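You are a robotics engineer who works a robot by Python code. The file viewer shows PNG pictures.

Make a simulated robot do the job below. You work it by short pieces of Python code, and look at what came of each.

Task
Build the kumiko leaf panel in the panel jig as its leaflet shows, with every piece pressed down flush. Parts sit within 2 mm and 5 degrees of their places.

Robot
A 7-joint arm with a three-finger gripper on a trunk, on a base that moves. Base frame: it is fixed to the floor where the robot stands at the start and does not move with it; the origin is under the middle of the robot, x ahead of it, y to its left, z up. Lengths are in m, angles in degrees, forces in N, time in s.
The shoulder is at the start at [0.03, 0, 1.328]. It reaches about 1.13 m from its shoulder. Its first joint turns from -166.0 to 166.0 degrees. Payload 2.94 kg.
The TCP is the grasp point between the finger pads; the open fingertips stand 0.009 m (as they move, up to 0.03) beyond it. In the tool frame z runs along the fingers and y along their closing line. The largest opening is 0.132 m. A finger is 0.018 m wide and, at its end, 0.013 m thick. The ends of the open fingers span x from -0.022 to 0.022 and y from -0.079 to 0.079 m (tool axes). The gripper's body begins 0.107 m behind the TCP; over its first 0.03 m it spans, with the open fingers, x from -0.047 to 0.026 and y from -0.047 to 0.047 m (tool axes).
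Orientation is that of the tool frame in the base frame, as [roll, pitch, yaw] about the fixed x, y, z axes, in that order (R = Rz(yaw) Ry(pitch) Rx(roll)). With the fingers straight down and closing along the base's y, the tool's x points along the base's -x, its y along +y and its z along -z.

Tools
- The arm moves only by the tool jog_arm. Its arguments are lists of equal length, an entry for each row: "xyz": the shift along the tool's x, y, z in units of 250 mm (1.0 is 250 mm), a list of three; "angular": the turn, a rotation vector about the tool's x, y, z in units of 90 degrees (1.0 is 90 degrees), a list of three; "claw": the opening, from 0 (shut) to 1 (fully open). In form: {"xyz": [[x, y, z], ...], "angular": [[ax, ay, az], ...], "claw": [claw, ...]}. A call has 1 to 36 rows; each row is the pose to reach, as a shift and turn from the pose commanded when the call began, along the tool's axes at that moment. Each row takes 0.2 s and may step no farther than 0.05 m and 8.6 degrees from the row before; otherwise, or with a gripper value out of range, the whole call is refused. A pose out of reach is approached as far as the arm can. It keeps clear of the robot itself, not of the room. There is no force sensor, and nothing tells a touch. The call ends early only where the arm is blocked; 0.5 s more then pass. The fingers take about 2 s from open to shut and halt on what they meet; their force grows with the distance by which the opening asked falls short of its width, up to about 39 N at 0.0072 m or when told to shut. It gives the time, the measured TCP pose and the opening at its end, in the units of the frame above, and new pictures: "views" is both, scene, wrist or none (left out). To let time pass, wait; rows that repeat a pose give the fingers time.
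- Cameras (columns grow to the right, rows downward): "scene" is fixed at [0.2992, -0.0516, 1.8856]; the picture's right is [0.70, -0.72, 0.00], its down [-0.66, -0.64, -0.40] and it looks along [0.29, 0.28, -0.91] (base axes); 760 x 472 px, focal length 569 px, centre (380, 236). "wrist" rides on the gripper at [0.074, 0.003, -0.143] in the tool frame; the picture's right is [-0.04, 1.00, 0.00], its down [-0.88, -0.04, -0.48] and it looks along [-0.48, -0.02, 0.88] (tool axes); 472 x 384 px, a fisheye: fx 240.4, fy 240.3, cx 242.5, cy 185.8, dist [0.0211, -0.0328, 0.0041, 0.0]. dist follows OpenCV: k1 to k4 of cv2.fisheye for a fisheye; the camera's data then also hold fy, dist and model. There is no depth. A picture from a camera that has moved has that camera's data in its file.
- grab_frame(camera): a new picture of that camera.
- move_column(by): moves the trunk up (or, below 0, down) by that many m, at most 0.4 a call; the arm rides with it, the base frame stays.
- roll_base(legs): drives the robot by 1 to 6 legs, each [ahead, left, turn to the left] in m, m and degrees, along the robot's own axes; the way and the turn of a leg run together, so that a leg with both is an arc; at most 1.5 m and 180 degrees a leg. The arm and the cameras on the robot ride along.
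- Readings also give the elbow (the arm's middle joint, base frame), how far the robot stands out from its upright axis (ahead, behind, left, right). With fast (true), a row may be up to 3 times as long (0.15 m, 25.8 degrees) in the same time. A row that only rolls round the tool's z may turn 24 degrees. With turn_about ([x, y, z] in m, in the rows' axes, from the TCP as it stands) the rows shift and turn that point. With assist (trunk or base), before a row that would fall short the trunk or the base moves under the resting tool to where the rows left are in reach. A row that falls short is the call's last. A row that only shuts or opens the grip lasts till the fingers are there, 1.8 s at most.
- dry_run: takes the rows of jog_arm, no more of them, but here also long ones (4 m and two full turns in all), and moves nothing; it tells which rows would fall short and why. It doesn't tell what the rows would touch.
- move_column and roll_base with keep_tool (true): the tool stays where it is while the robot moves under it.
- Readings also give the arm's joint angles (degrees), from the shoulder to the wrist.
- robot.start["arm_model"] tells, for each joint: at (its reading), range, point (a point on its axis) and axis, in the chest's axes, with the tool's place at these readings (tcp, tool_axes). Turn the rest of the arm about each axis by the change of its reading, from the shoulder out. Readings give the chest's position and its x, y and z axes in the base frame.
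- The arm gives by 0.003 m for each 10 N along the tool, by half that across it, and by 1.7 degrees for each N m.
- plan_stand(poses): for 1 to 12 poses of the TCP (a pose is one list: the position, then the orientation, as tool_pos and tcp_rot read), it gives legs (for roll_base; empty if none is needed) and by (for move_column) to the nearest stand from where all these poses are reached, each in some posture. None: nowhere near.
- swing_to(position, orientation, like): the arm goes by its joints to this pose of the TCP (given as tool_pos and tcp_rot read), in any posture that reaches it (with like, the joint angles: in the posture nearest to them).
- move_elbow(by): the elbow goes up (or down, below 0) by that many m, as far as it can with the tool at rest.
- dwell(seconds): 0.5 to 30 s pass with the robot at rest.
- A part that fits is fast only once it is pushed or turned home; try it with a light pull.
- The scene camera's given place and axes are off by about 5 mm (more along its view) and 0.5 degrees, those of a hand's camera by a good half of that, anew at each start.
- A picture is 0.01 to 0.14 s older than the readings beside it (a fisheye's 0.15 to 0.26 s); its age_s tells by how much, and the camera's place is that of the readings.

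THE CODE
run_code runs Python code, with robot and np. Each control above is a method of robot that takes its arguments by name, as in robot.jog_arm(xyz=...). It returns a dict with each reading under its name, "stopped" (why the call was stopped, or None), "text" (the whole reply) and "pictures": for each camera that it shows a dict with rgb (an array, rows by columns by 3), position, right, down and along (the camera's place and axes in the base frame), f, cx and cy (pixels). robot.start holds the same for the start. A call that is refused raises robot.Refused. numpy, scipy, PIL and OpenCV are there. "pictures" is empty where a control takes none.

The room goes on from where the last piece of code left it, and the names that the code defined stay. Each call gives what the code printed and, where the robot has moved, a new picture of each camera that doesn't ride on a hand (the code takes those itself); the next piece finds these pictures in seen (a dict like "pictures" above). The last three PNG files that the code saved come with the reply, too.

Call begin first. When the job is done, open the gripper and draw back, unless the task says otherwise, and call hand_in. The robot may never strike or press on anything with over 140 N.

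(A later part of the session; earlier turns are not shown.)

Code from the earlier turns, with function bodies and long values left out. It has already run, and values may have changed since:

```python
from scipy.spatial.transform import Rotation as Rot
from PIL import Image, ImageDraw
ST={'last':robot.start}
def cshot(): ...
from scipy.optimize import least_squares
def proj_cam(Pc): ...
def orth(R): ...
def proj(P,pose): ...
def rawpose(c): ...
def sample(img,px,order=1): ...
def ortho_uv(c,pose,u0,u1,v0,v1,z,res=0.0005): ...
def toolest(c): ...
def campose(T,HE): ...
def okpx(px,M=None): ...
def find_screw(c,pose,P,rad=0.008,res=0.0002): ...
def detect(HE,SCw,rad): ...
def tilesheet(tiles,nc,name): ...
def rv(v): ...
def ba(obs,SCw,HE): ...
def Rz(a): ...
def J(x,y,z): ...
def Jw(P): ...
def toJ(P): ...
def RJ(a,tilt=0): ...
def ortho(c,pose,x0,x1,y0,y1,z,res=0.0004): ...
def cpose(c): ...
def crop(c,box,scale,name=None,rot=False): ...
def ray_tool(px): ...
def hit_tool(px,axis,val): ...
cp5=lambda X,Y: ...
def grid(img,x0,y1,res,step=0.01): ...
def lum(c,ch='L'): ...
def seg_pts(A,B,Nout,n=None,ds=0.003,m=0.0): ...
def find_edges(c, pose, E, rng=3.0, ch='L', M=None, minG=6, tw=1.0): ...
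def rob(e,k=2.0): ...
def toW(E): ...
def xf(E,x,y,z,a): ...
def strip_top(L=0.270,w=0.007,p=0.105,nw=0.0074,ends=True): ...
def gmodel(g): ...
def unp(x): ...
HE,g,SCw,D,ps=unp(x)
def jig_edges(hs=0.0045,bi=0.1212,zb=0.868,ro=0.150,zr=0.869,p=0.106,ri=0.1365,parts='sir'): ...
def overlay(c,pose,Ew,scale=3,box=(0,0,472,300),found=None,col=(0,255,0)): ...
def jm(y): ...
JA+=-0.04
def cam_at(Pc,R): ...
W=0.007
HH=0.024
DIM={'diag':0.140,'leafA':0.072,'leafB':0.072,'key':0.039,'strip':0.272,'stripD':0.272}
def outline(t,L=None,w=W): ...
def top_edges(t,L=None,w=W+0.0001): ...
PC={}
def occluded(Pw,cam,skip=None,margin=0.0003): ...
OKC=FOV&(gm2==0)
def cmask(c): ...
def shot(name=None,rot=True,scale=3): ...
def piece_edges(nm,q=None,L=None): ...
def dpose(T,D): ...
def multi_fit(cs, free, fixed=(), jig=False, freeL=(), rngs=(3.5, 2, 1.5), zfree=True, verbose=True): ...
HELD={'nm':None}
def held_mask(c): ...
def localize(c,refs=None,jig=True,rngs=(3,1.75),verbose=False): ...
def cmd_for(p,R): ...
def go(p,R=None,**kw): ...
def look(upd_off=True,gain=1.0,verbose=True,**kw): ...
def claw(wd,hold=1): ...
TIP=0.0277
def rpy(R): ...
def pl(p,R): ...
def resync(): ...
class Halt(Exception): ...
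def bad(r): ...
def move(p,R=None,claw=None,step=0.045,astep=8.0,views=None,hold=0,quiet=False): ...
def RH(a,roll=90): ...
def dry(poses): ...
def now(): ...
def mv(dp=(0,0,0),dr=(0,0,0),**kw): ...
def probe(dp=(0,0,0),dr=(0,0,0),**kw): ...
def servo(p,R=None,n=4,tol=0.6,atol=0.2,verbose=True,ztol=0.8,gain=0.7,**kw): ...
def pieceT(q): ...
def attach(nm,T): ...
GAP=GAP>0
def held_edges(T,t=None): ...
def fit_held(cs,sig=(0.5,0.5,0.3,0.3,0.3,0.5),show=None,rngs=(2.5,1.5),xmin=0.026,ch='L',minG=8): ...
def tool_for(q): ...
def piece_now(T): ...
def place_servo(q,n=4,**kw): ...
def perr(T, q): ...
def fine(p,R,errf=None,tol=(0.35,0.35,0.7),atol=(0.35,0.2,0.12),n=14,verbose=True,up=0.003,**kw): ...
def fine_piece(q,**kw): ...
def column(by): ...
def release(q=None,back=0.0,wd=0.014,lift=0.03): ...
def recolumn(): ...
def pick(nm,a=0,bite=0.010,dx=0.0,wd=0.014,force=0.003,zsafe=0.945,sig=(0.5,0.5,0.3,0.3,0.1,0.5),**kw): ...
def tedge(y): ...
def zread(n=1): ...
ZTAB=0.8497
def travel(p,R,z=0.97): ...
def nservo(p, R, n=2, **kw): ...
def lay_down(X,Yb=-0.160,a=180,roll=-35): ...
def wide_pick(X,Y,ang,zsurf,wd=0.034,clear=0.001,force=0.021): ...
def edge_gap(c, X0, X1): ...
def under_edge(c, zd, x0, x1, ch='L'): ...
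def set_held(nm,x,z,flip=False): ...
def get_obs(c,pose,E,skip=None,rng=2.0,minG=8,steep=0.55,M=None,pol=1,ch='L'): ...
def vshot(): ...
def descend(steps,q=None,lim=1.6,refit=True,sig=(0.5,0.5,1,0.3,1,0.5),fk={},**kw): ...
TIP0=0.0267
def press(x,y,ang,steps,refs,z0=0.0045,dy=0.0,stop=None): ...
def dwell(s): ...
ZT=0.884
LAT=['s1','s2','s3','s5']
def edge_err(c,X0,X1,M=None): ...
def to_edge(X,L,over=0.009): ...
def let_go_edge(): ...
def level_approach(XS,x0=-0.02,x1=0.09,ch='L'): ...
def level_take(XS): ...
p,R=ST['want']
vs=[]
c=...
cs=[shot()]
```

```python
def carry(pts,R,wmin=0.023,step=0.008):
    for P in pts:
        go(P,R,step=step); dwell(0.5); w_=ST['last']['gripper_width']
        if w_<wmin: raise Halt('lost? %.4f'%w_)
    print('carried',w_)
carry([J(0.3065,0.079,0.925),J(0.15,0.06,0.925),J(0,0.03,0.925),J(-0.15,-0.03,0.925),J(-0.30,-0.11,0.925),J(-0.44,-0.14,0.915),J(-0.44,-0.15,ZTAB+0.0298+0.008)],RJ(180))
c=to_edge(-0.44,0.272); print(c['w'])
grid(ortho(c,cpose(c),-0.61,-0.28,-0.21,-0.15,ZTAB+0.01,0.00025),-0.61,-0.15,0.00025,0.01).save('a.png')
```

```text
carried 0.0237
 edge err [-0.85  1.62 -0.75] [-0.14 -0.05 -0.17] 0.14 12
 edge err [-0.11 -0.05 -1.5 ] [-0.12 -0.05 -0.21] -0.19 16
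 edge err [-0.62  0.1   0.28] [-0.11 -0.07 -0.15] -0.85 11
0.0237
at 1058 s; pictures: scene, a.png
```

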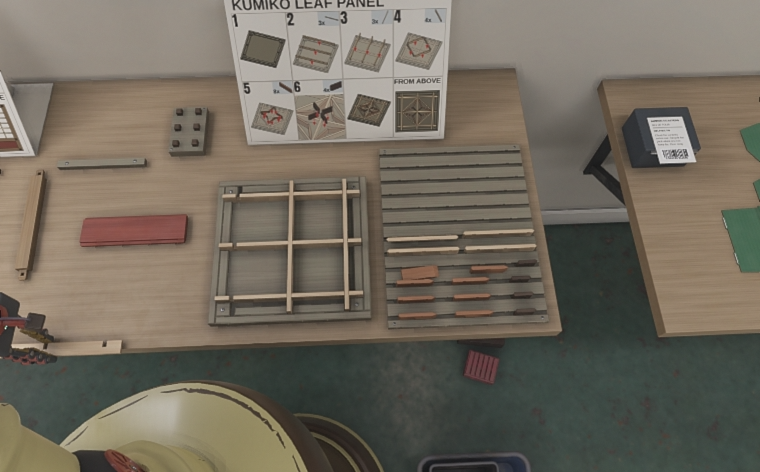

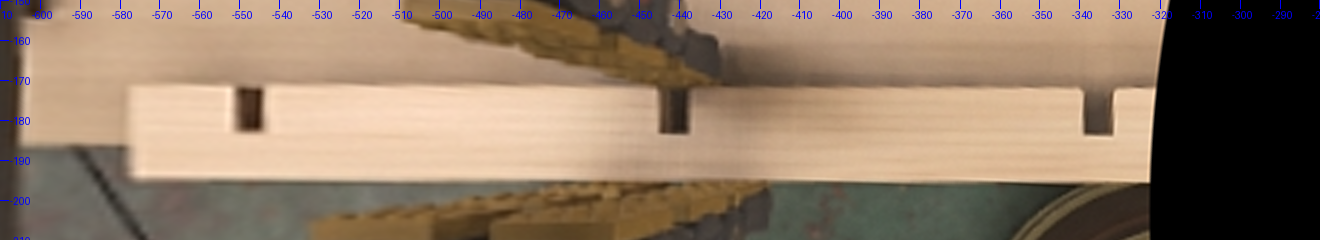

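```python
column(-0.0008)
c=let_go_edge()
grid(ortho(c,cpose(c),-0.60,-0.28,-0.21,-0.15,ZTAB+0.007,0.00025),-0.60,-0.15,0.00025,0.01).save('a.png')
c=level_approach(-0.40)
c=level_take(-0.40)
PC['s6']=dict(t='stripD',q=np.zeros(4)); set_held('s6',-0.0412,0.021)
go(J(-0.2,-0.08,0.97),RJ(150)); go(J(-0.05,-0.04,0.96),RJ(90))
vs=[]
for X,Y in [(-0.05,-0.045),(-0.06,0.05),(-0.106,-0.04)]:
    go(J(X,Y,0.94),RJ(90)); vs.append(vshot())
fit_held(vs,sig=(2,0.5,0.5,0.3,0.3,0.5),show='c.png')
HELD['T0']=HELD['T']
qT=np.array([-0.1060,0.0,ZT,269.98])
c=fine_piece(qT+[0,0,HH+0.002,0],tol=(0.3,0.25,0.8),atol=(0.35,0.25,0.09),n=20,refs=LAT,jig=False)
```

```text
n-servo err [ 0.43 -0.16 -0.64] [-0.1  -0.14 -0.26]
(np.float64(3.6), np.float64(0.12), np.int64(20))
-0.2159362123288043 (np.float64(3.91), np.float64(0.08), np.int64(20))
grip 0.0072
in hand [-41.85   0.29  21.18] yaw 0.07 pitch -0.11 roll -0.0 D [-0.65  0.09  0.18 -0.   -0.11  0.07] n 35
 fine 9 pos [ 0.28 -0.12  0.11] [-0.13  0.05 -0.03] OK
at 1122 s; pictures: scene, a.png, c.png
```

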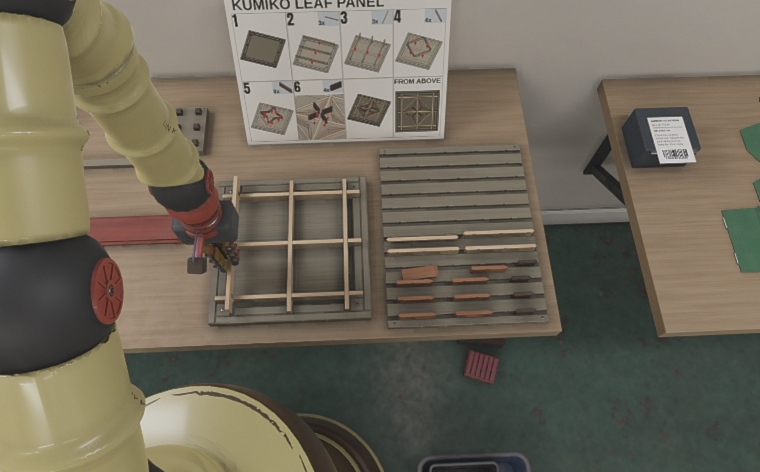

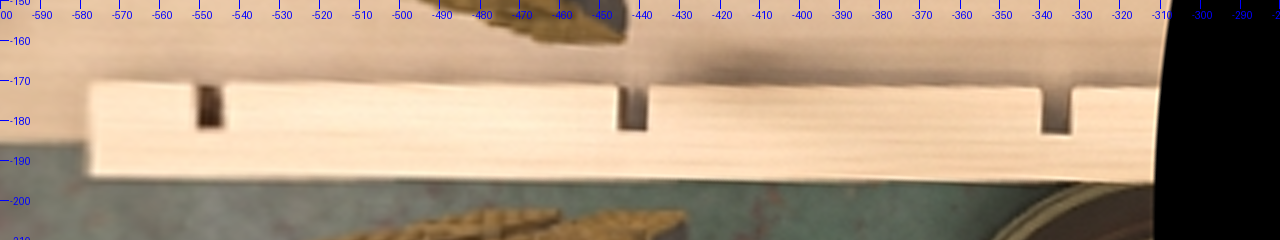

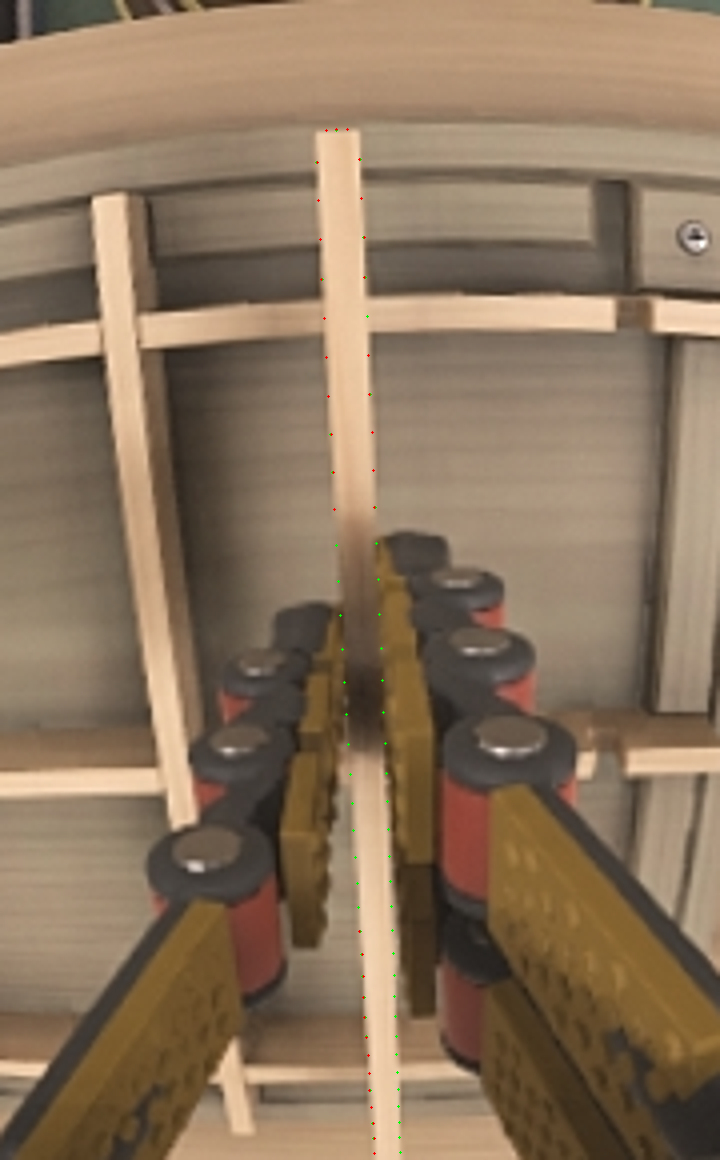

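```python
c=descend([0.004,0.004,0.004,0.002,0.002,0.002,0.002,0.002,0.002,0.002,0.002],qT,refs=LAT,jig=False,refit=False)
crop(c,(0,0,472,300),2,'a.png')
```

```text
dn 4.0 err [ 0.28 -0.18 22.22] rpy [-0.11  0.11 -0.02] lag 0.14 hand [0. 0. 0.] w 0.007
  dn 4.0 err [-0.04 -0.15 17.96] rpy [-0.09  0.03 -0.08] lag -0.06 hand [0. 0. 0.] w 0.007
  dn 4.0 err [-0.12 -0.13 14.41] rpy [-0.09  0.04 -0.05] lag 0.38 hand [0. 0. 0.] w 0.007
  dn 2.0 err [ 0.01  0.06 11.84] rpy [-0.06  0.1  -0.07] lag -0.23 hand [0. 0. 0.] w 0.007
  dn 2.0 err [-0.16 -0.04 10.39] rpy [-0.1   0.11 -0.01] lag 0.31 hand [0. 0. 0.] w 0.007
  dn 2.0 err [ 0.03 -0.13  8.06] rpy [-0.15  0.07 -0.04] lag 0.01 hand [0. 0. 0.] w 0.007
  dn 2.0 err [ 0.23 -0.25  6.45] rpy [-0.16  0.08 -0.03] lag 0.39 hand [0. 0. 0.] w 0.007
  dn 2.0 err [ 0.08 -0.16  4.45] rpy [-0.05  0.08 -0.03] lag 0.39 hand [0. 0. 0.] w 0.007
  dn 2.0 err [ 0.02 -0.16  2.48] rpy [-0.1   0.09 -0.03] lag 0.41 hand [0. 0. 0.] w 0.007
  dn 2.0 err [ 0.18 -0.2   0.33] rpy [-0.12  0.08 -0.02] lag 0.28 hand [0. 0. 0.] w 0.007
  dn 2.0 err [ 0.17 -0.15  0.22] rpy [-0.08  0.08 -0.04] lag 2.16 hand [0. 0. 0.] w 0.007
  BLOCKED
at 1138 s; pictures: scene, a.png
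```

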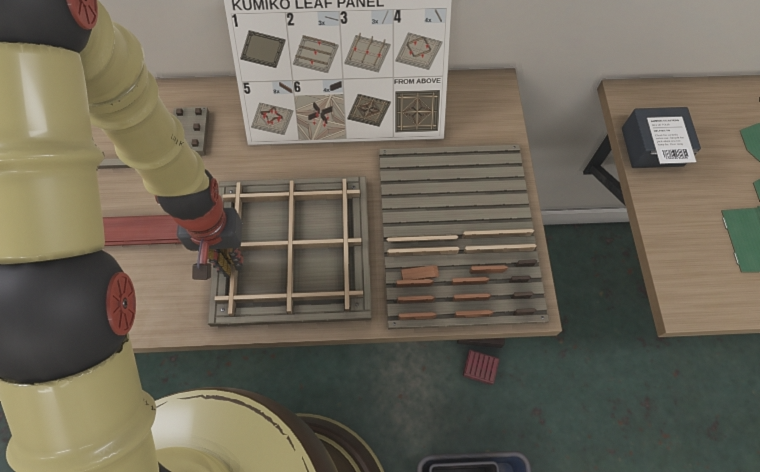

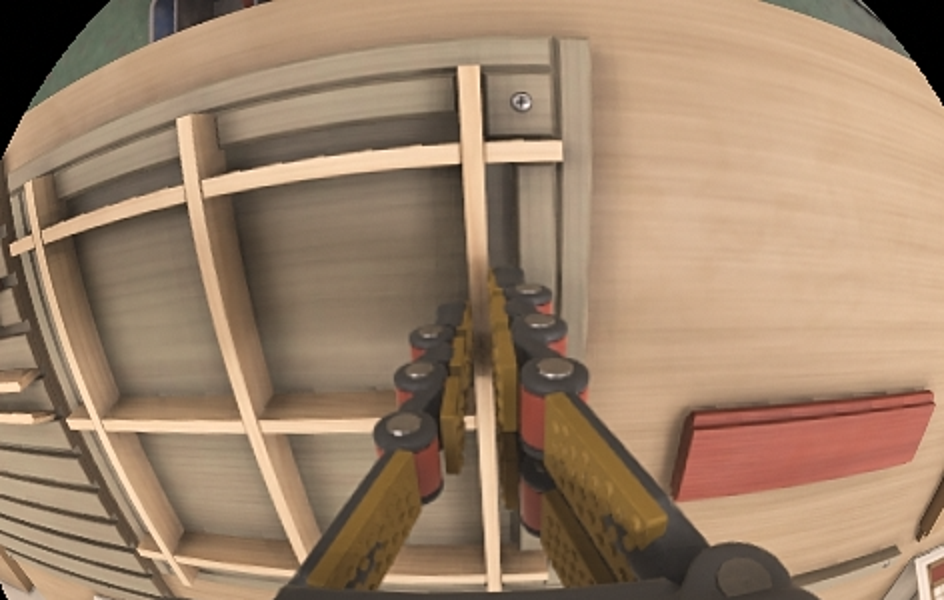

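```python
release(qT,back=0.002,lift=0.025); LAT.append('s6')
_top_edges=top_edges
def lat_edges(w):
    out=[]
    for a,b,n in [(-0.134,-0.112,5),(-0.1005,-0.0055,22),(0.0055,0.1005,22),(0.112,0.134,5)]:
        for s_ in (1,-1): out.append(seg_pts((a,s_*w/2,0),(b,s_*w/2,0),(0,s_,0),n=n))
    return np.concatenate(out)
_TEC={}
def top_edges(t,L=None,w=W+0.0001):
    k=(t,L or DIM[t],w)
    if k not in _TEC:
        if len(_TEC)>300: _TEC.clear()
        _TEC[k]=lat_edges(w) if t=='stripL' else _top_edges(t,L,w)
    return _TEC[k]
DIM['stripL']=0.272
for n in LAT: PC[n]['t']='stripL'
for y_ in (0.03,-0.08,0.08):
    c,tot=press(-0.106,y_,45,[0.005,0.004,0.004],LAT); column(tot)
for y_ in (-0.08,0.08):
    c,tot=press(0,y_,45,[0.005,0.004,0.004],LAT); column(tot)
go(J(0,0,0.94),RJ(45)); claw(0.014); recolumn()
lat=[]
for a in (-45,0,45,90,135,180,225):
    for X,Y,Z in [(0.053,0.053,0.925),(-0.053,-0.053,0.925)] if a%180==135 else ([(0.053,-0.053,0.925),(-0.053,0.053,0.925)] if a%180==45 else [(0.03,-0.02,0.94),(-0.03,0.03,0.925)]):
        go(J(X,Y,Z),RJ(a)); lat.append(vshot())
print(len(lat),ST['last']['joint angles'])
```

```text
press tip 0.03 lag 0.53 xy [-0.14  0.65] w 0.0
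  press tip -0.1 lag 4.4 xy [-0.15  0.66] w 0.0
  press tip -0.11 lag 8.39 xy [-0.19  0.67] w 0.0
  press tip -0.2 lag 0.3 xy [0.09 0.  ] w 0.0
  press tip -0.37 lag 4.13 xy [ 0.08 -0.03] w 0.0
  press tip -0.41 lag 8.09 xy [0.02 0.04] w 0.0
  press tip -0.11 lag 0.39 xy [0.29 0.2 ] w 0.0
  press tip -0.15 lag 4.35 xy [0.29 0.28] w 0.0
  press tip -0.03 lag 8.47 xy [0.15 0.38] w 0.0
  press tip 0.24 lag 0.74 xy [-0.98  1.17] w 0.0
  press tip -0.56 lag 3.94 xy [-0.65  1.5 ] w 0.0
  press tip -0.58 lag 7.92 xy [-0.75  1.44] w 0.0
  press tip 0.96 lag 1.46 xy [0.1 0.4] w 0.0
  press tip -0.55 lag 3.95 xy [-0.13  0.88] w 0.0
  press tip -0.58 lag 7.92 xy [-0.1   0.86] w 0.0
14 [28.6, 44.3, 16.4, 104.8, 0.7, 14.3, -140.1]
at 1227 s; pictures: scene
```

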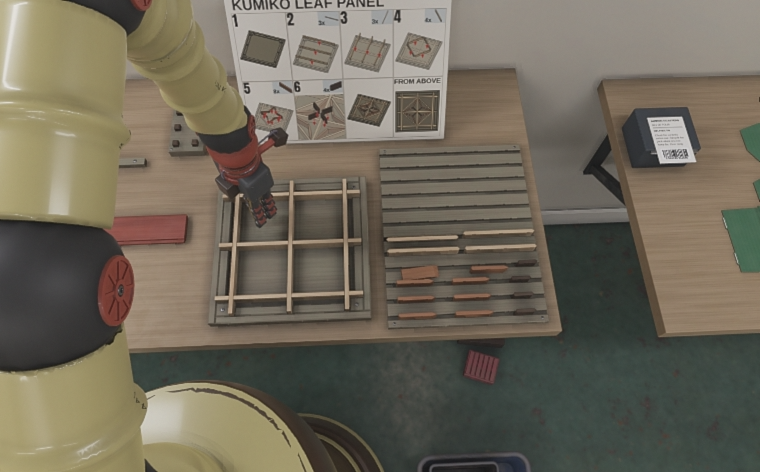

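```python
def lat_fit(cs,free_he=True):
    TEs=[toolest(c) for c in cs]; n=len(cs); q0=np.array([PC[k]['q'] for k in LAT])
    x=np.zeros(6+1+18+6*n)
    def un(x):
        he=(HE[0]+x[:3]*1e-3,rv(x[3:6]*1e-3)@HE[1]); w=W+0.0001+x[6]*1e-3; Q=q0.copy(); d=x[7:25].reshape(6,3)
        for k in range(6):
            Q[k,:3]+=Rz(Q[k,3])@[0,d[k,0]*1e-3,d[k,2]*1e-3]; Q[k,3]+=d[k,1]*0.1
        E0=lat_edges(W); E0[:,1]*=w/W
        D=x[25:].reshape(-1,6); return he,w,Q,[toW(xf(E0,*q)) for q in Q],[campose(dpose(TEs[i],D[i]),he) for i in range(n)]
    for rng in (2.5,1.5):
        he,w,Q,Es,ps=un(x); O=[]
        for i,c in enumerate(cs):
            P=[];Qq=[];N=[]
            for k in range(6):
                o=get_obs(c,ps[i],Es[k],LAT[k],rng,minG=10); P.append(o[0]+k*len(Es[0])); Qq.append(o[1]); N.append(o[2])
            O.append(tuple(map(np.concatenate,(P,Qq,N))))
        def res(x):
            he,w,Q,Es,ps=un(x); E=np.concatenate(Es); return [((proj(E[id_,:3],ps[i])-q)*nn).sum(1) for i,(id_,q,nn) in enumerate(O)]
        def f(x):
            D=x[25:].reshape(-1,6)
            return np.concatenate([rob(r/0.15)/2.5 for r in res(x)]+[(D[:,:3]/0.46).ravel(),(D[:,3:]/1.1).ravel(),x[:3]/(0.25 if free_he else 0.001),x[3:6]/(0.7 if free_he else 0.001),x[7:25]/1.0])
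        s=least_squares(f,x,max_nfev=6); x=s.x
    he,w,Q,Es,ps=un(x); print('he',x[:6],'w',w,'rms',np.sqrt(np.mean(np.concatenate(res(x))**2)))
    for k in range(6): print(LAT[k],np.round(Q[k]*[1e3,1e3,1e3,1],3))
    print(x[25:].reshape(-1,6).mean(0),x[25:].reshape(-1,6).std(0))
    for c,p_ in zip(cs,ps): c['pose']=p_
    return he,Q,O,res(x),Es
he,Q,O,rr,Es=lat_fit(lat)
# residual by viewing side
E=np.concatenate(Es); A=[]
for c,(id_,q,nn),r in zip(lat,O,rr):
    d=c['pose'][0]-E[id_,:3]; A.append(np.c_[(d*E[id_,6:9]).sum(1)/d[:,2],r])
A=np.concatenate(A)
for lo in np.arange(-1.2,1.2,0.2):
    m=(A[:,0]>=lo)&(A[:,0]<lo+0.2); print(round(lo,1),m.sum(),np.round(A[m,1].mean(),3),np.round(A[m,1].std(),3))
```

```text
he [ 0.1025 -0.3174  0.1908 -0.0389 -0.3068  0.1729] w 0.007113264513687343 rms 0.10817987029626892
s1 [ -0.    105.97  884.307  -0.032]
s2 [  0.1    -0.444 884.348  -0.028]
s3 [  -0.    -106.757  884.46    -0.012]
s5 [  0.046   0.    884.705 269.997]
s4 [106.126  -0.    884.809 270.017]
s6 [-106.363    0.     884.743  270.034]
[ 0.0171  0.0095 -0.0464  0.0215  0.0515  0.0015] [0.3981 0.3482 0.4635 0.6638 0.5929 0.4323]
-1.2 320 0.008 0.078
-1.0 36 -0.003 0.174
-0.8 547 0.037 0.099
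-0.6 745 0.003 0.113
-0.4 273 0.035 0.137
-0.2 1392 -0.023 0.095
-0.0 776 -0.023 0.132
0.2 240 0.015 0.115
0.4 914 0.018 0.093
0.6 307 0.025 0.122
0.8 6 -0.076 0.093
1.0 316 -0.011 0.062
at 1227 s; pictures: none, as the robot has not moved
```

```python
HE=he
def lat_fit2(cs,zsig=0.03):
    TEs=[toolest(c) for c in cs]; n=len(cs); q0=np.array([PC[k]['q'] for k in LAT]); q0[:,2]=q0[:,2].mean()
    x=np.zeros(1+18+6*n); E0=lat_edges(W+0.0001)
    def un(x):
        Q=q0.copy(); d=x[1:19].reshape(6,3)
        for k in range(6):
            Q[k,:3]+=Rz(Q[k,3])@[0,d[k,0]*1e-3,(d[k,2]+x[0])*1e-3]; Q[k,3]+=d[k,1]*0.1
        D=x[19:].reshape(-1,6); return Q,[toW(xf(E0,*q)) for q in Q],[campose(dpose(TEs[i],D[i]),HE) for i in range(n)]
    for rng in (2.5,1.5):
        Q,Es,ps=un(x); O=[]
        for i,c in enumerate(cs):
            P=[];Qq=[];N=[]
            for k in range(6):
                o=get_obs(c,ps[i],Es[k],LAT[k],rng,minG=10); P.append(o[0]+k*len(Es[0])); Qq.append(o[1]); N.append(o[2])
            O.append(tuple(map(np.concatenate,(P,Qq,N))))
        def res(x):
            Q,Es,ps=un(x); E=np.concatenate(Es); return [((proj(E[id_,:3],ps[i])-q)*nn).sum(1) for i,(id_,q,nn) in enumerate(O)]
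        def f(x):
            D=x[19:].reshape(-1,6)
            return np.concatenate([rob(r/0.15)/2.5 for r in res(x)]+[(D[:,:3]/0.46).ravel(),(D[:,3:]/1.1).ravel(),(x[1:19].reshape(6,3)/[1,1,zsig]).ravel()])
        s=least_squares(f,x,max_nfev=6); x=s.x
    Q,Es,ps=un(x); print('rms',np.sqrt(np.mean(np.concatenate(res(x))**2)))
    for k in range(6): print(LAT[k],np.round(Q[k]*[1e3,1e3,1e3,1],3))
    return Q
Q=lat_fit2(lat)
for k,n in enumerate(LAT): PC[n]['q']=Q[k]
def face(nm,side):
    # line of a part's side face; side = a jig direction pointing out of it
    q=PC[nm]['q']; n=(Rz(q[3])@[0,1,0])[:2]; n=n*np.sign(n@np.array(side,float)); return n,n@q[:2]+W/2
def meet(l1,l2): return np.linalg.solve(np.array([l1[0],l2[0]]),np.array([l1[1],l2[1]]))
def cell(sx,sy):
    A=meet(face('s4' if sx>0 else 's6',(-sx,0)),face('s2',(0,sy))); B=meet(face('s5',(sx,0)),face('s1' if sy>0 else 's3',(0,-sy)))
    O=meet(face('s5',(sx,0)),face('s2',(0,sy))); return A,B,O
for sx,sy in ((1,1),(-1,1),(-1,-1),(1,-1)):
    A,B,O=cell(sx,sy); print(sx,sy,A*1000,B*1000,np.linalg.norm(A-B)*1000,np.degrees(np.arctan2(*(B-A)[::-1])))
```

```text
rms 0.10899527228864656
s1 [ -0.    105.69  884.856  -0.033]
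s2 [  0.1    -0.449 884.85   -0.029]
s3 [  -0.    -106.548  884.869   -0.011]
s5 [  0.039   0.    884.846 269.995]
s4 [106.101  -0.    884.87  270.016]
s6 [-106.327    0.     884.864  270.036]
1 1 [102.6004   2.9999] [  3.5469 102.1879] 140.17791495275037 134.96109518952827
-1 1 [-102.8291    3.1027] [ -3.4531 102.192 ] 140.33631983378746 44.91722218319864
-1 -1 [-102.8247   -3.8973] [  -3.4694 -103.047 ] 140.3643361812767 -44.940632140490735
1 -1 [102.6023  -4.0001] [   3.5306 -103.0483] 140.09189066094018 -135.00677276386108
at 1227 s; pictures: none, as the robot has not moved
```

```python
ZT=0.88485
def cur_a():
    R=Rz(-JA)@ST['want'][1]; a=np.degrees(np.arctan2(-R[1,0],-R[0,0])); return (a+90)%360-90
def fly(P,a,z=0.945):
    p0,R0=ST['want']; a0=cur_a(); P=np.array(P,float)
    if p0[2]<z-0.002: go([p0[0],p0[1],z],R0); p0=ST['want'][0]
    n=int(max(1,np.ceil(abs(a-a0)/100)))
    for i in range(1,n+1): go(p0+(np.array([P[0],P[1],z])-p0)*i/n,RJ(a0+(a-a0)*i/n))
def trefs(): return [n for n in PC if not PC[n].get('held') and PC[n].get('ref',True) and PC[n]['t']!='key' and PC[n]['q'][0]>0.17]
def pick(nm,a=0,bite=0.009,dx=0.0,wd=0.014,force=0.003,zsafe=0.945,roll=0):
    q=PC[nm]['q']; R=RJ(q[3]+a); P=J(q[0],q[1],0)+Rz(JA+q[3])@[dx,0,0]
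    if abs(ST['claw']*0.132-wd)>0.0005: claw(wd)
    fly(P,q[3]+a,zsafe); recolumn()
    c=servo(P+[0,0,q[2]+TIP+0.005],R,n=3,tol=0.8,ztol=1.0,atol=0.35,verbose=False)
    go(P+[0,0,q[2]+TIP-bite],R,step=0.008); dwell(1.0); cb=look(gain=0.3)
    claw(force); dwell(1.0); wv=ST['last']['gripper_width']; print('grip',wv)
    if not 0.0055<wv<0.0082: raise Halt('bad grip')
    attach(nm,cb['T']); HELD['a']=a
    p,R=ST['want']; go(p+[0,0,0.016],step=0.006); go([p[0],p[1],zsafe]); return cb
def fit_held(cs,sig=(0.7,0.5,0.3,0.3,0.1,0.5),show=None,rngs=(2.5,1.5),xmin=0.026,ch='L',minG=8,box=(190,20,300,260),sc=5,pol=1):
    T0=HELD['T0']; D=np.zeros(6)
    dp=lambda D:(T0[0]+D[:3]*1e-3,rv(np.radians(D[3:]))@T0[1])
    for rng in rngs:
        E=held_edges(dp(D)); O=[]; E[:,6:9]*=pol
        use=(E[:,0]>xmin)|((E[:,0]<-0.05)&(E[:,7]*pol<-0.9))
        for c in cs:
            q,nn,ok,gm_=find_edges(c,HE,E,rng,M=OKC|GAP,minG=minG,ch=ch); ok&=use; O.append((np.where(ok)[0],q[ok],nn[ok]))
        def f(D):
            E=held_edges(dp(D)); return np.concatenate([rob(((proj(E[i,:3],HE)-q)*nn).sum(1)/0.2)/np.sqrt(len(cs)) for i,q,nn in O]+[D/np.array(sig)])
        s=least_squares(f,D,max_nfev=10); D=s.x
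    HELD['T']=dp(D); T=HELD['T']; ax=T[1][:,0]*np.sign(T[1][0,0])
    print('in hand',np.round(T[0]*1000,2),'yaw',round(np.degrees(ax[1]),2),'pitch',round(np.degrees(-ax[2]),2),'D',np.round(D,2),'n',len(O[0][0]))
    if show: overlay(cs[0],HE,held_edges(T),sc,box,found=O[0][1]).save(show)
def diag_q(sx,sy,a_tool):
    A,B,O=cell(sx,sy); m=(A+B)/2; ang=np.degrees(np.arctan2(*(B-A)[::-1])); want=a_tool-HELD['a']
    ang+=180*np.round((want-ang)/180); return np.array([m[0],m[1],ZT,ang])
pick('d3',a=0)
qT=diag_q(1,1,135); print(qT)
fly(J(0.06,0.04,0),135,0.94); vs=[vshot()]
go(J(qT[0],qT[1],0.935),RJ(135)); vs.append(vshot())
fit_held(vs,show='a.png')
```

```text
at [404.35   9.8  896.42] err [-0.82  0.36  0.27] aerr [ 0.35  0.07 -0.1 ] w 0.0141
grip 0.007
[  0.0531   0.0526   0.8849 134.9611]
in hand [-0.52  0.21 19.09] yaw -0.22 pitch -0.08 D [ 0.33  0.68  0.13 -0.01 -0.01 -0.11] n 30
at 1255 s; pictures: scene, a.png
```

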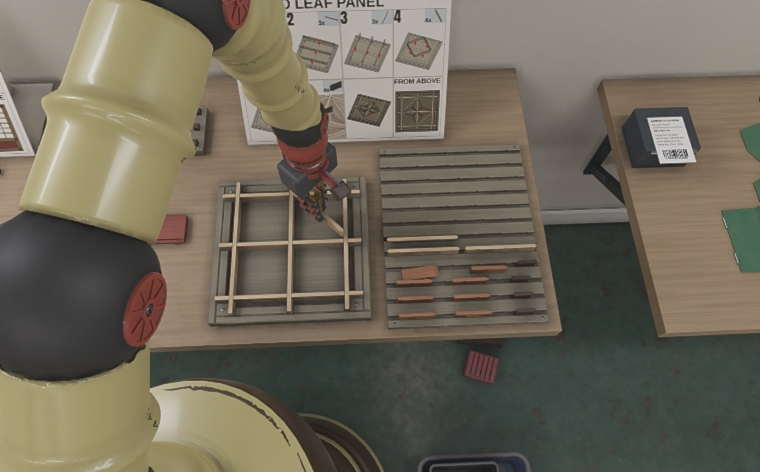

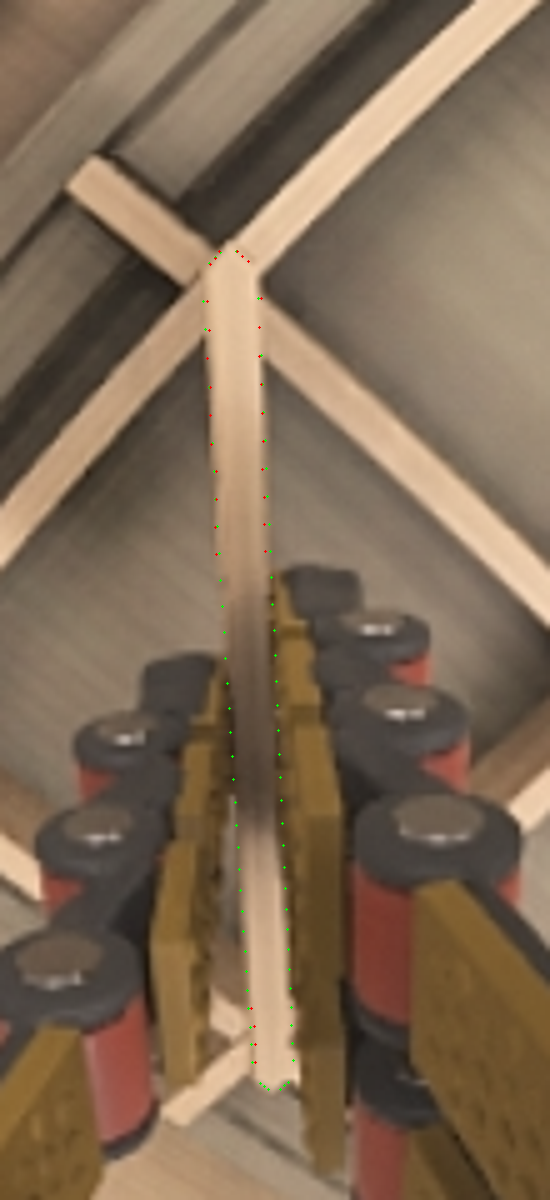

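```python
def dark_shots(a=None,n=2):
    out=[]
    for i in range(n):
        a_=cur_a() if a is None else a
        fly(J(0.29+0.02*i,0.12-0.015*i,0),a_,0.925 if i else 0.945); dwell(0.8); out.append(shot())
    return out
vs=dark_shots(135)
for v in vs: fit_held([v])
fit_held(vs,show='a.png')
```

```text
in hand [ 0.15  0.17 19.16] yaw -0.0 pitch -0.08 D [ 0.99  0.64  0.2  -0.01 -0.01  0.1 ] n 29
in hand [-0.16  0.2  19.13] yaw -0.09 pitch -0.08 D [ 0.69  0.67  0.17 -0.01 -0.01  0.01] n 30
in hand [-0.02  0.18 19.14] yaw -0.06 pitch -0.08 D [ 0.82  0.65  0.18 -0.01 -0.01  0.04] n 29
at 1260 s; pictures: scene, a.png
```

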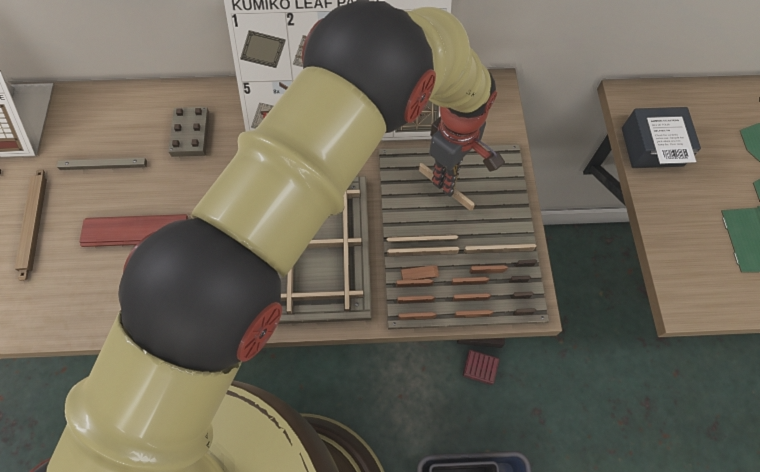

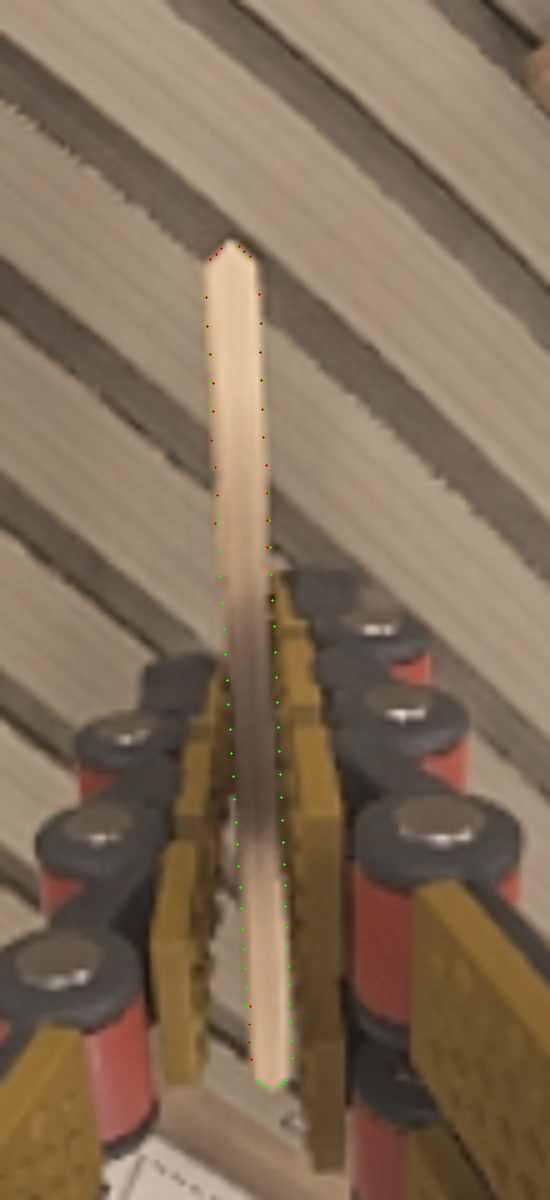

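```python
def dark_shots(a=135):
    out=[]
    for X,Y in ((0.36,-0.24),(0.42,-0.25)):
        fly(J(X,Y,0),a,0.945); dwell(0.8); out.append(shot())
    return out
vs=dark_shots(135)
for v in vs: fit_held([v])
fit_held(vs,show='a.png')
```

```text
in hand [ 0.15  0.1  19.05] yaw -0.0 pitch -0.07 D [ 0.99  0.57  0.09 -0.   -0.    0.1 ] n 30
in hand [ 0.24  0.28 19.08] yaw -0.12 pitch -0.07 D [ 1.09  0.75  0.12 -0.   -0.01 -0.01] n 30
in hand [ 0.17  0.21 19.07] yaw -0.08 pitch -0.07 D [ 1.01  0.68  0.11 -0.   -0.01  0.02] n 30
at 1267 s; pictures: scene, a.png
```

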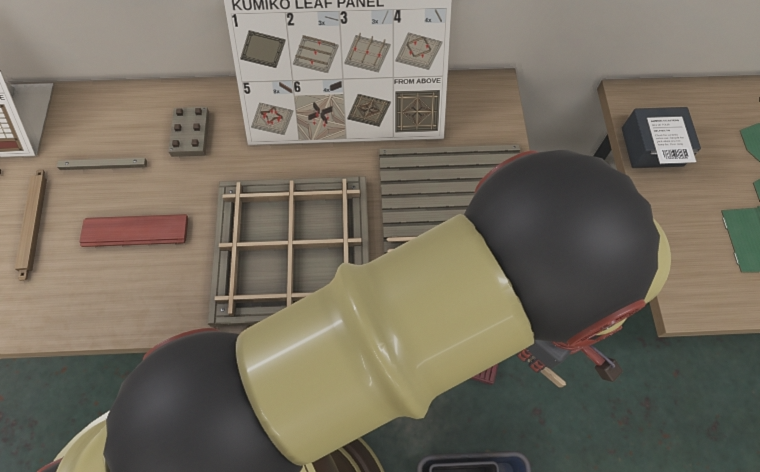

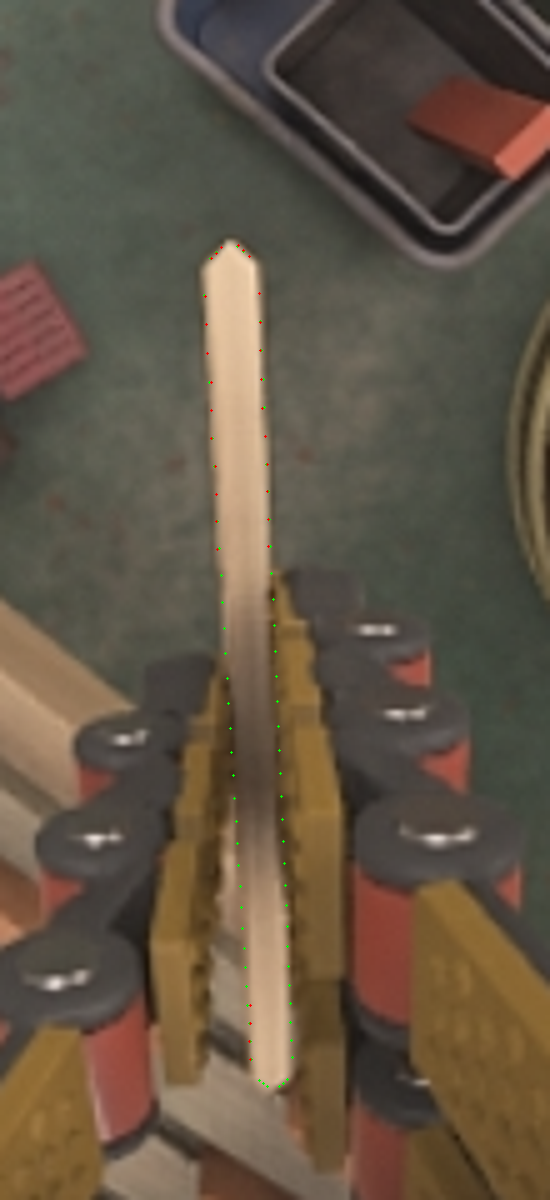

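```python
def set_lateral(y=0.00005,yaw=0.05):
    p_,R_=HELD['T']; sx=np.sign(R_[0,0]); pit=np.degrees(-R_[2,0]*sx)
    R2=Rz(yaw)@Rot.from_euler('y',pit,degrees=True).as_matrix()@(np.diag([1.,-1,-1]) if sx>0 else np.diag([-1.,1,-1]))
    HELD['T']=HELD['T0']=(np.array([p_[0],y+p_[0]*np.radians(yaw),p_[2]]),R2)
def tframe(q):
    # target frame: x from far end to near end (the camera's side), z up, origin on the lattice's top plane
    sx=np.sign(HELD['T'][1][0,0]); return J(q[0],q[1],ZT),Rz(JA+q[3]+(0 if sx>0 else 180)),sx
def tool_tilt(q,hf,hn,ds=0.0,dy=0.0,yaw=0.0):
    # hf,hn: heights of the bottom's far and near tips over the lattice top; ds: shift toward the near end
    o,Rf,sx=tframe(q); L=DIM[PC[HELD['nm']]['t']]; th=np.arcsin((hn-hf)/L)
    Rl=Rf@Rz(yaw)@Rot.from_euler('y',-th).as_matrix(); b=o+Rf@[ds,dy,(hf+hn)/2]; top=b+Rl@[0,0,HH]
    Rp=Rl@(np.eye(3) if sx>0 else Rz(180)); Rt=Rp@HELD['T'][1].T; return top-Rt@HELD['T'][0],Rt
def tips(T,q):
    o,Rf,sx=tframe(q); L=DIM[PC[HELD['nm']]['t']]; hp,hR=HELD['T']; out=[]
    for s_ in (-1,1):
        P=T[0]+T[1]@(hp+hR@[s_*sx*L/2,0,-HH]); out.append((Rf.T@(P-o)-[s_*L/2,0,0])*1000)
    return out
def tlook(q,tag='',**kw):
    dwell(0.8); c=look(upd_off=False,verbose=False,refs=LAT,jig=False,**kw); f_,n_=tips(c['T'],q)
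    c['lag']=(c['T'][0][2]-ST['want'][0][2])*1000; c['far']=f_; c['near']=n_
    print(' ',tag,'far',np.round(f_,2),'near',np.round(n_,2),'lag',round(c['lag'],2),'w',c['w']); return c
def fine_tilt(q,hf,hn,ds=0.0,dy=0.0,tol=(0.4,0.25,0.7),atol=(0.4,0.3,0.12),n=16):
    p,R=tool_tilt(q,hf,hn,ds,dy); o,Rf,sx=tframe(q)
    def errf(T):
        f_,n_=tips(T,q); e=(f_+n_)/2-np.array([ds,dy,(hf+hn)/2])*1000
        return e,Rf.T@Rot.from_matrix(T[1]@R.T).as_rotvec(degrees=True)
    return fine(p,R,errf=errf,tol=tol,atol=atol,n=n,refs=LAT,jig=False)
set_lateral()
fly(J(qT[0],qT[1],0),135,0.945)
c=fine_tilt(qT,0.001,0.005,ds=0.0012)
c=tlook(qT)
column(-0.0032); c=tlook(qT,'down')
crop(c,(150,20,330,280),4,'a.png')
```

```text
fine 6 pos [-0.03  0.09  0.52] [-0.12  0.01  0.06] OK
   far [1.2  0.   1.52] near [1.15 0.15 5.49] lag 0.5 w 0.007
  down far [ 0.81 -0.17 -1.69] near [ 0.75 -0.04  2.32] lag 0.52 w 0.007
at 1289 s; pictures: scene, a.png
```

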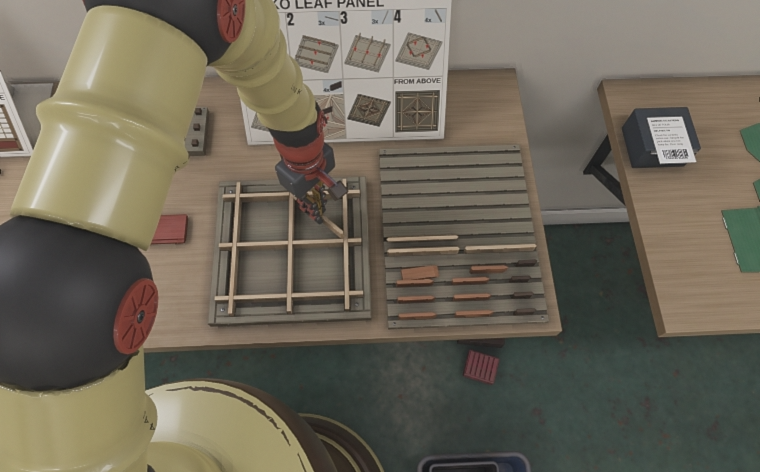

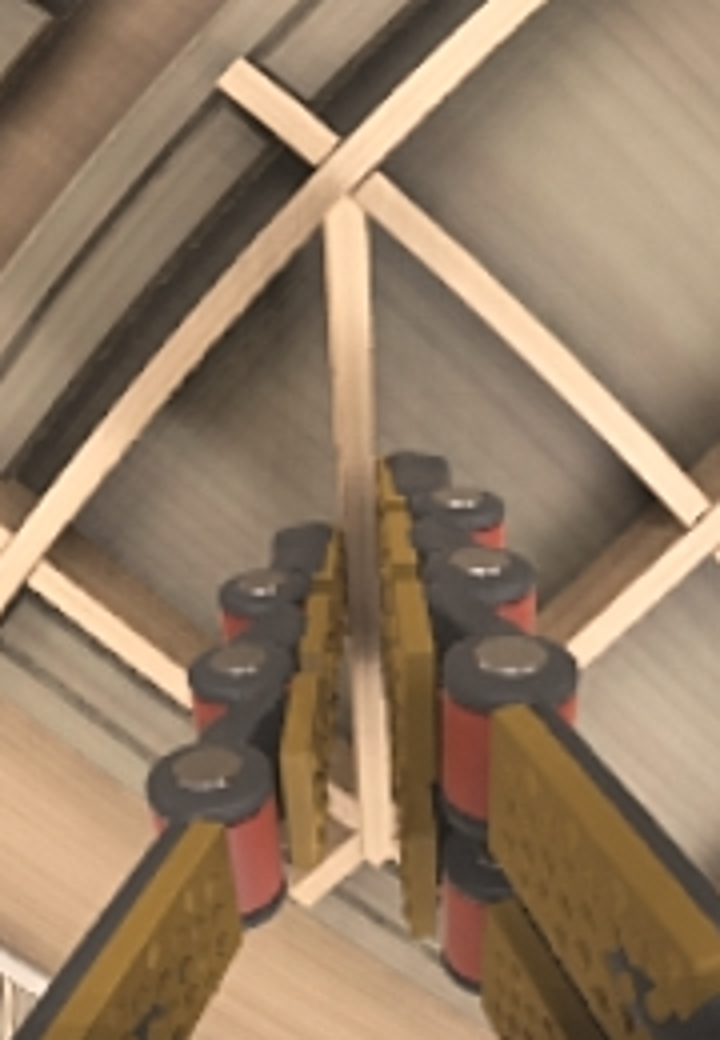

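```python
def nudge(q,ds=0,dy=0,dz=0,pitch=0,yaw=0):
    o,Rf,sx=tframe(q); p,R=ST['want']; dR=Rf@Rz(yaw)@Rot.from_euler('y',pitch,degrees=True).as_matrix()@Rf.T
    b=p+R@(HELD['T'][0]+HELD['T'][1]@[0,0,-HH])
    go(b+Rf@np.array([ds,dy,dz])*1e-3+dR@(p-b),dR@R)
nudge(qT,ds=-1.4); c=tlook(qT,'seat')
column(-0.0016); c=tlook(qT,'down')
column(-0.0016); c=tlook(qT,'down')
crop(c,(150,20,330,280),4,'a.png')
```

```text
seat far [ 0.2  -0.36 -2.56] near [ 0.14 -0.24  1.43] lag -0.37 w 0.007
  down far [ 0.44 -0.44 -3.92] near [ 0.38 -0.24  0.07] lag -0.12 w 0.007
  down far [-0.15 -0.1  -5.44] near [-0.21  0.04 -1.43] lag -0.04 w 0.007
at 1294 s; pictures: scene, a.png
```

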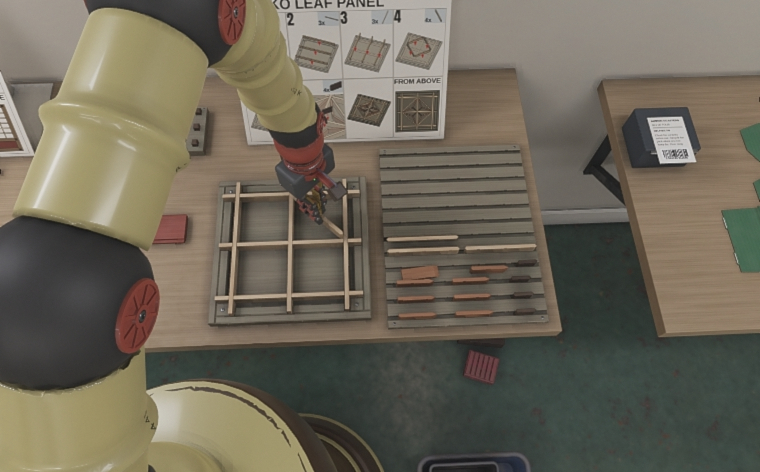

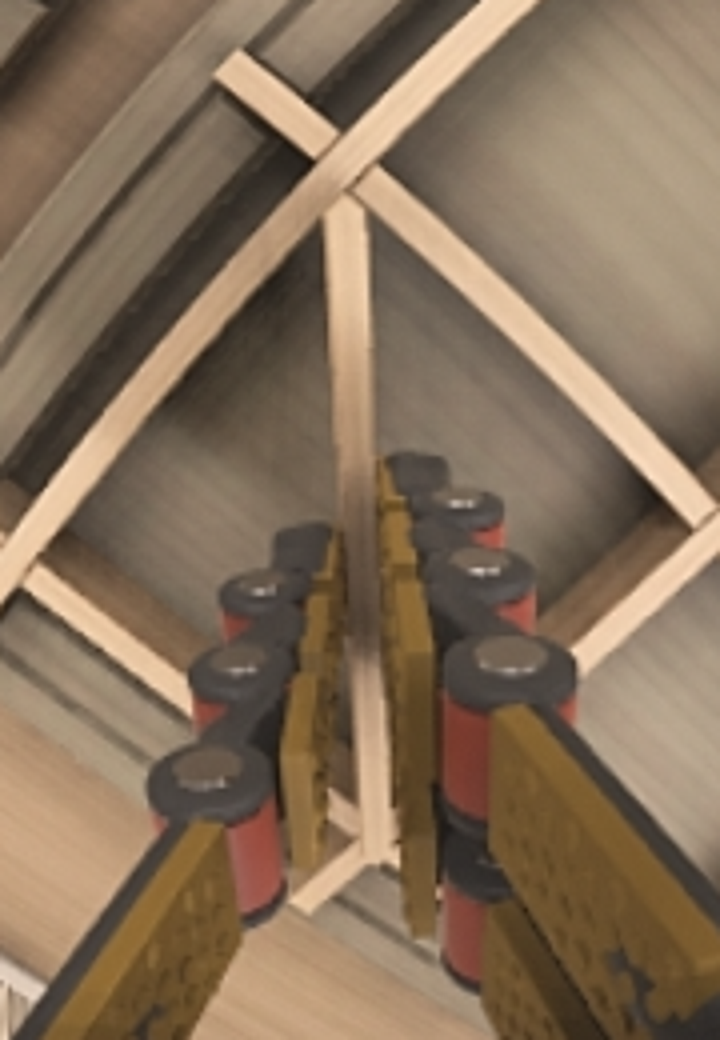

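```python
column(-0.001); c=tlook(qT,'down')
nudge(qT,dz=-2,pitch=1.64,ds=0.2); c=tlook(qT,'level')
def sink(q,steps,lim=1.6):
    for by in steps:
        column(-by); c=tlook(q,'dn')
        if c['lag']>lim: print('  BLOCKED'); break
    return c
c=sink(qT,[0.003,0.004,0.004,0.003,0.002,0.002,0.002])
crop(c,(150,20,330,280),4,'a.png')
```

```text
down far [-0.14 -0.5  -6.23] near [-0.19 -0.35 -2.18] lag 0.19 w 0.007
  level far [ 0.05  0.22 -6.03] near [ 0.05  0.27 -6.01] lag 0.38 w 0.007
  dn far [ 0.15 -0.18 -8.92] near [ 0.15 -0.07 -8.88] lag 0.5 w 0.007
  dn far [ -0.54  -0.16 -13.37] near [ -0.54   0.   -13.33] lag 0.05 w 0.007
  dn far [ -0.44  -0.41 -17.55] near [ -0.44  -0.3  -17.52] lag -0.14 w 0.007
  dn far [ -0.34   0.12 -20.49] near [ -0.34   0.21 -20.52] lag -0.11 w 0.007
  dn far [ -0.25  -0.36 -22.55] near [ -0.25  -0.23 -22.52] lag -0.14 w 0.007
  dn far [ -0.3   -0.06 -22.95] near [ -0.3    0.05 -22.72] lag 1.56 w 0.007
  dn far [ -0.23   0.17 -22.94] near [ -0.23   0.29 -22.74] lag 3.56 w 0.007
  BLOCKED
at 1307 s; pictures: scene, a.png
```

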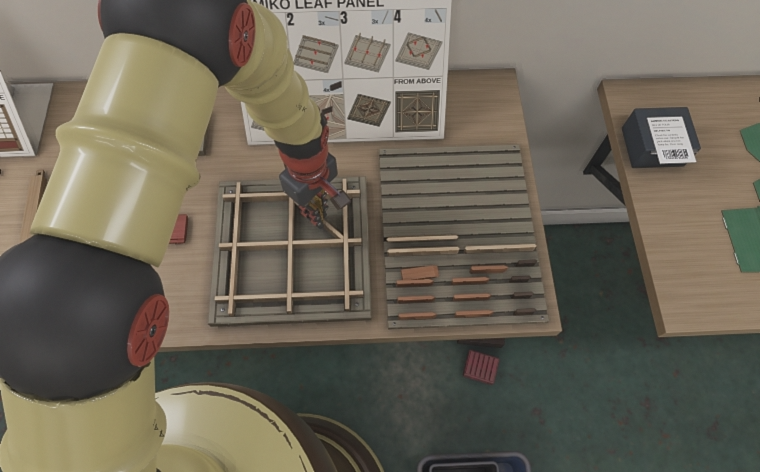

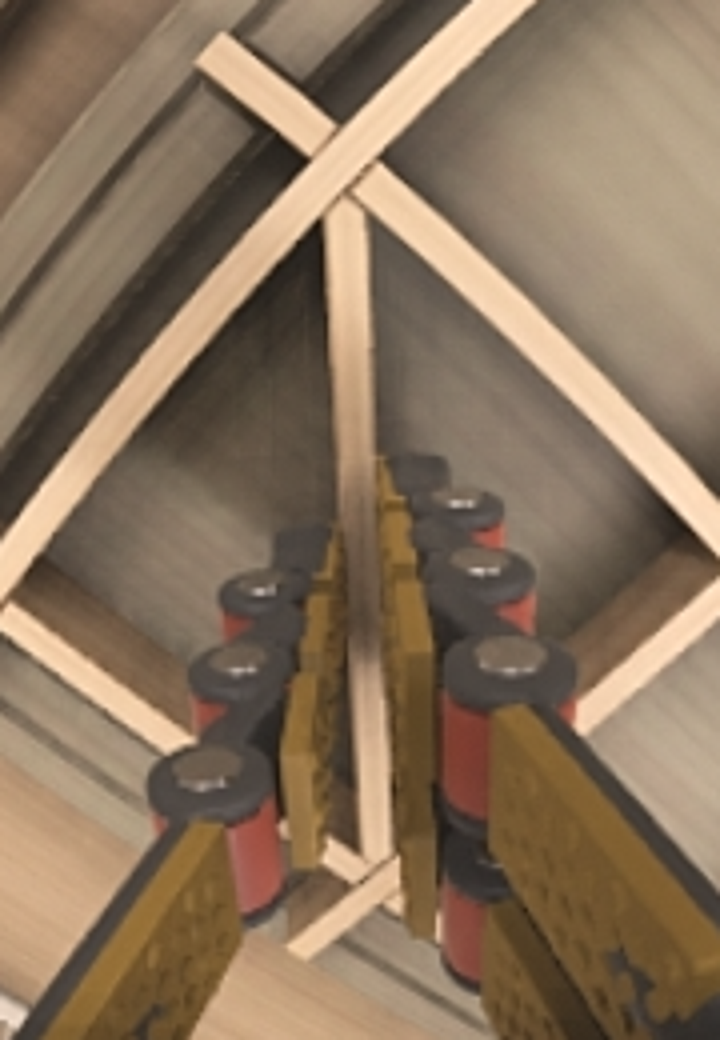

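```python
release(qT,back=0.003,lift=0.025)
def press(x,y,ang,steps,refs=None,z0=0.0045,quiet=True):
    refs=LAT; R=RJ(ang); P=J(x,y,ZT+TIP0+z0)
    if ST['claw']>0: claw(0.0)
    fly(P,ang,ZT+TIP0+0.014); recolumn()
    go(P,R); dwell(0.8); c=look(verbose=False,refs=refs,jig=False); go(P,R); out=[]; tot=0
    for by in steps:
        column(-by); tot+=by; dwell(0.5); c=look(upd_off=False,verbose=False,refs=refs,jig=False)
        out.append((round((c['T'][0][2]-TIP0-ZT)*1000,2),round((c['T'][0][2]-ST['want'][0][2])*1000,1)))
    print(' press',round(x*1000),round(y*1000),[(float(a),float(b)) for a,b in out]); column(tot)
    return c
press(qT[0],qT[1],135,[0.003,0.002,0.002,0.004,0.004])
press(0.053,0.0,135,[0.005,0.002,0.004]);
```

```text
press 53 53 [(2.28, 0.8), (0.65, 1.1), (-0.54, 2.0), (-0.85, 5.6), (-1.29, 9.2)]
 press 53 0 [(0.29, 0.8), (-0.35, 2.1), (-0.41, 6.1)]
at 1329 s; pictures: scene
```

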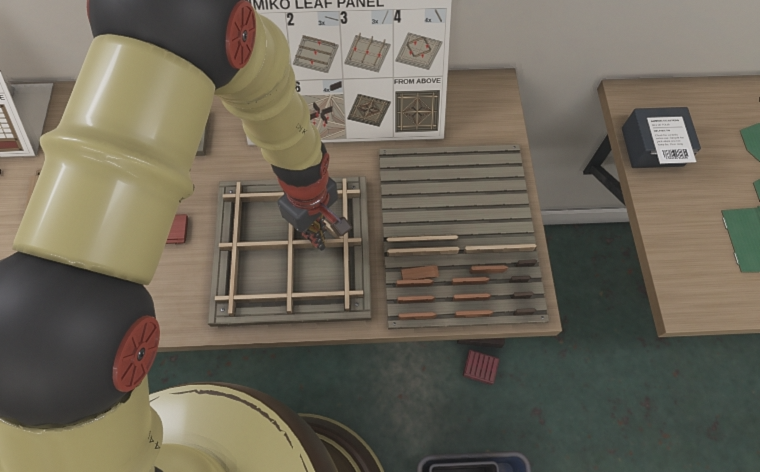

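```python
PC['d3']['q']=qT.copy(); PC['d3']['ref']=False
fly(J(0.255,0.0058,0),0); claw(0.018); recolumn()
c=servo(J(0.255,0.0058,0.8775+TIP+0.005),RJ(0),n=4,tol=0.6,atol=0.4)
go(J(0.255,0.0058,0.8775+TIP-0.006),step=0.004); dwell(0.7); c1=look(upd_off=False)
go(J(0.255,0.0093,0.8775+TIP-0.006),step=0.001); dwell(0.5)
claw(0.010); dwell(0.5); claw(0.0065); dwell(0.7); print(ST['last']['gripper_width']); claw(0.014); dwell(0.7); c2=look(upd_off=False)
go(J(0.255,0.0093,0.93),step=0.005)
Image.fromarray(np.hstack([np.array(crop(k,(170,0,320,280),3)) for k in (c1,c2)])).save('a.png')
PC['d4']['q']=np.array([0.2551,0.0094,0.8775,0]); PC['d4']['ref']=True
vs=[]
for X,Y,a in [(0.28,0.02,0),(0.25,0.07,60),(0.27,0.10,90)]:
    go(J(X,Y,0.93),RJ(a)); vs.append(vshot())
multi_fit(vs,['d4'],fixed=['d1','d2','s4','s2','s1'])
```

```text
at [253.61   5.31 910.18] err [-1.39 -0.49 -0.02] aerr [ 0.13 -0.07 -0.08] w 0.0177
at [254.95   5.77 909.46] err [-0.05 -0.03 -0.74] aerr [ 0.23 -0.14 -0.03] w 0.0177
at [256.03   6.76 899.55] err [1.03 0.96 0.35] aerr [ 0.23 -0.13 -0.01] w 0.0177
0.0071
at [256.43  10.54 898.29] err [ 1.43  1.24 -0.91] aerr [-0.35  0.4  -0.01] w 0.014
d4 [255.1    9.63 877.07   0.02] sd [0.11 0.04 0.27 0.04] n 202
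at 1355 s; pictures: scene, a.png
```

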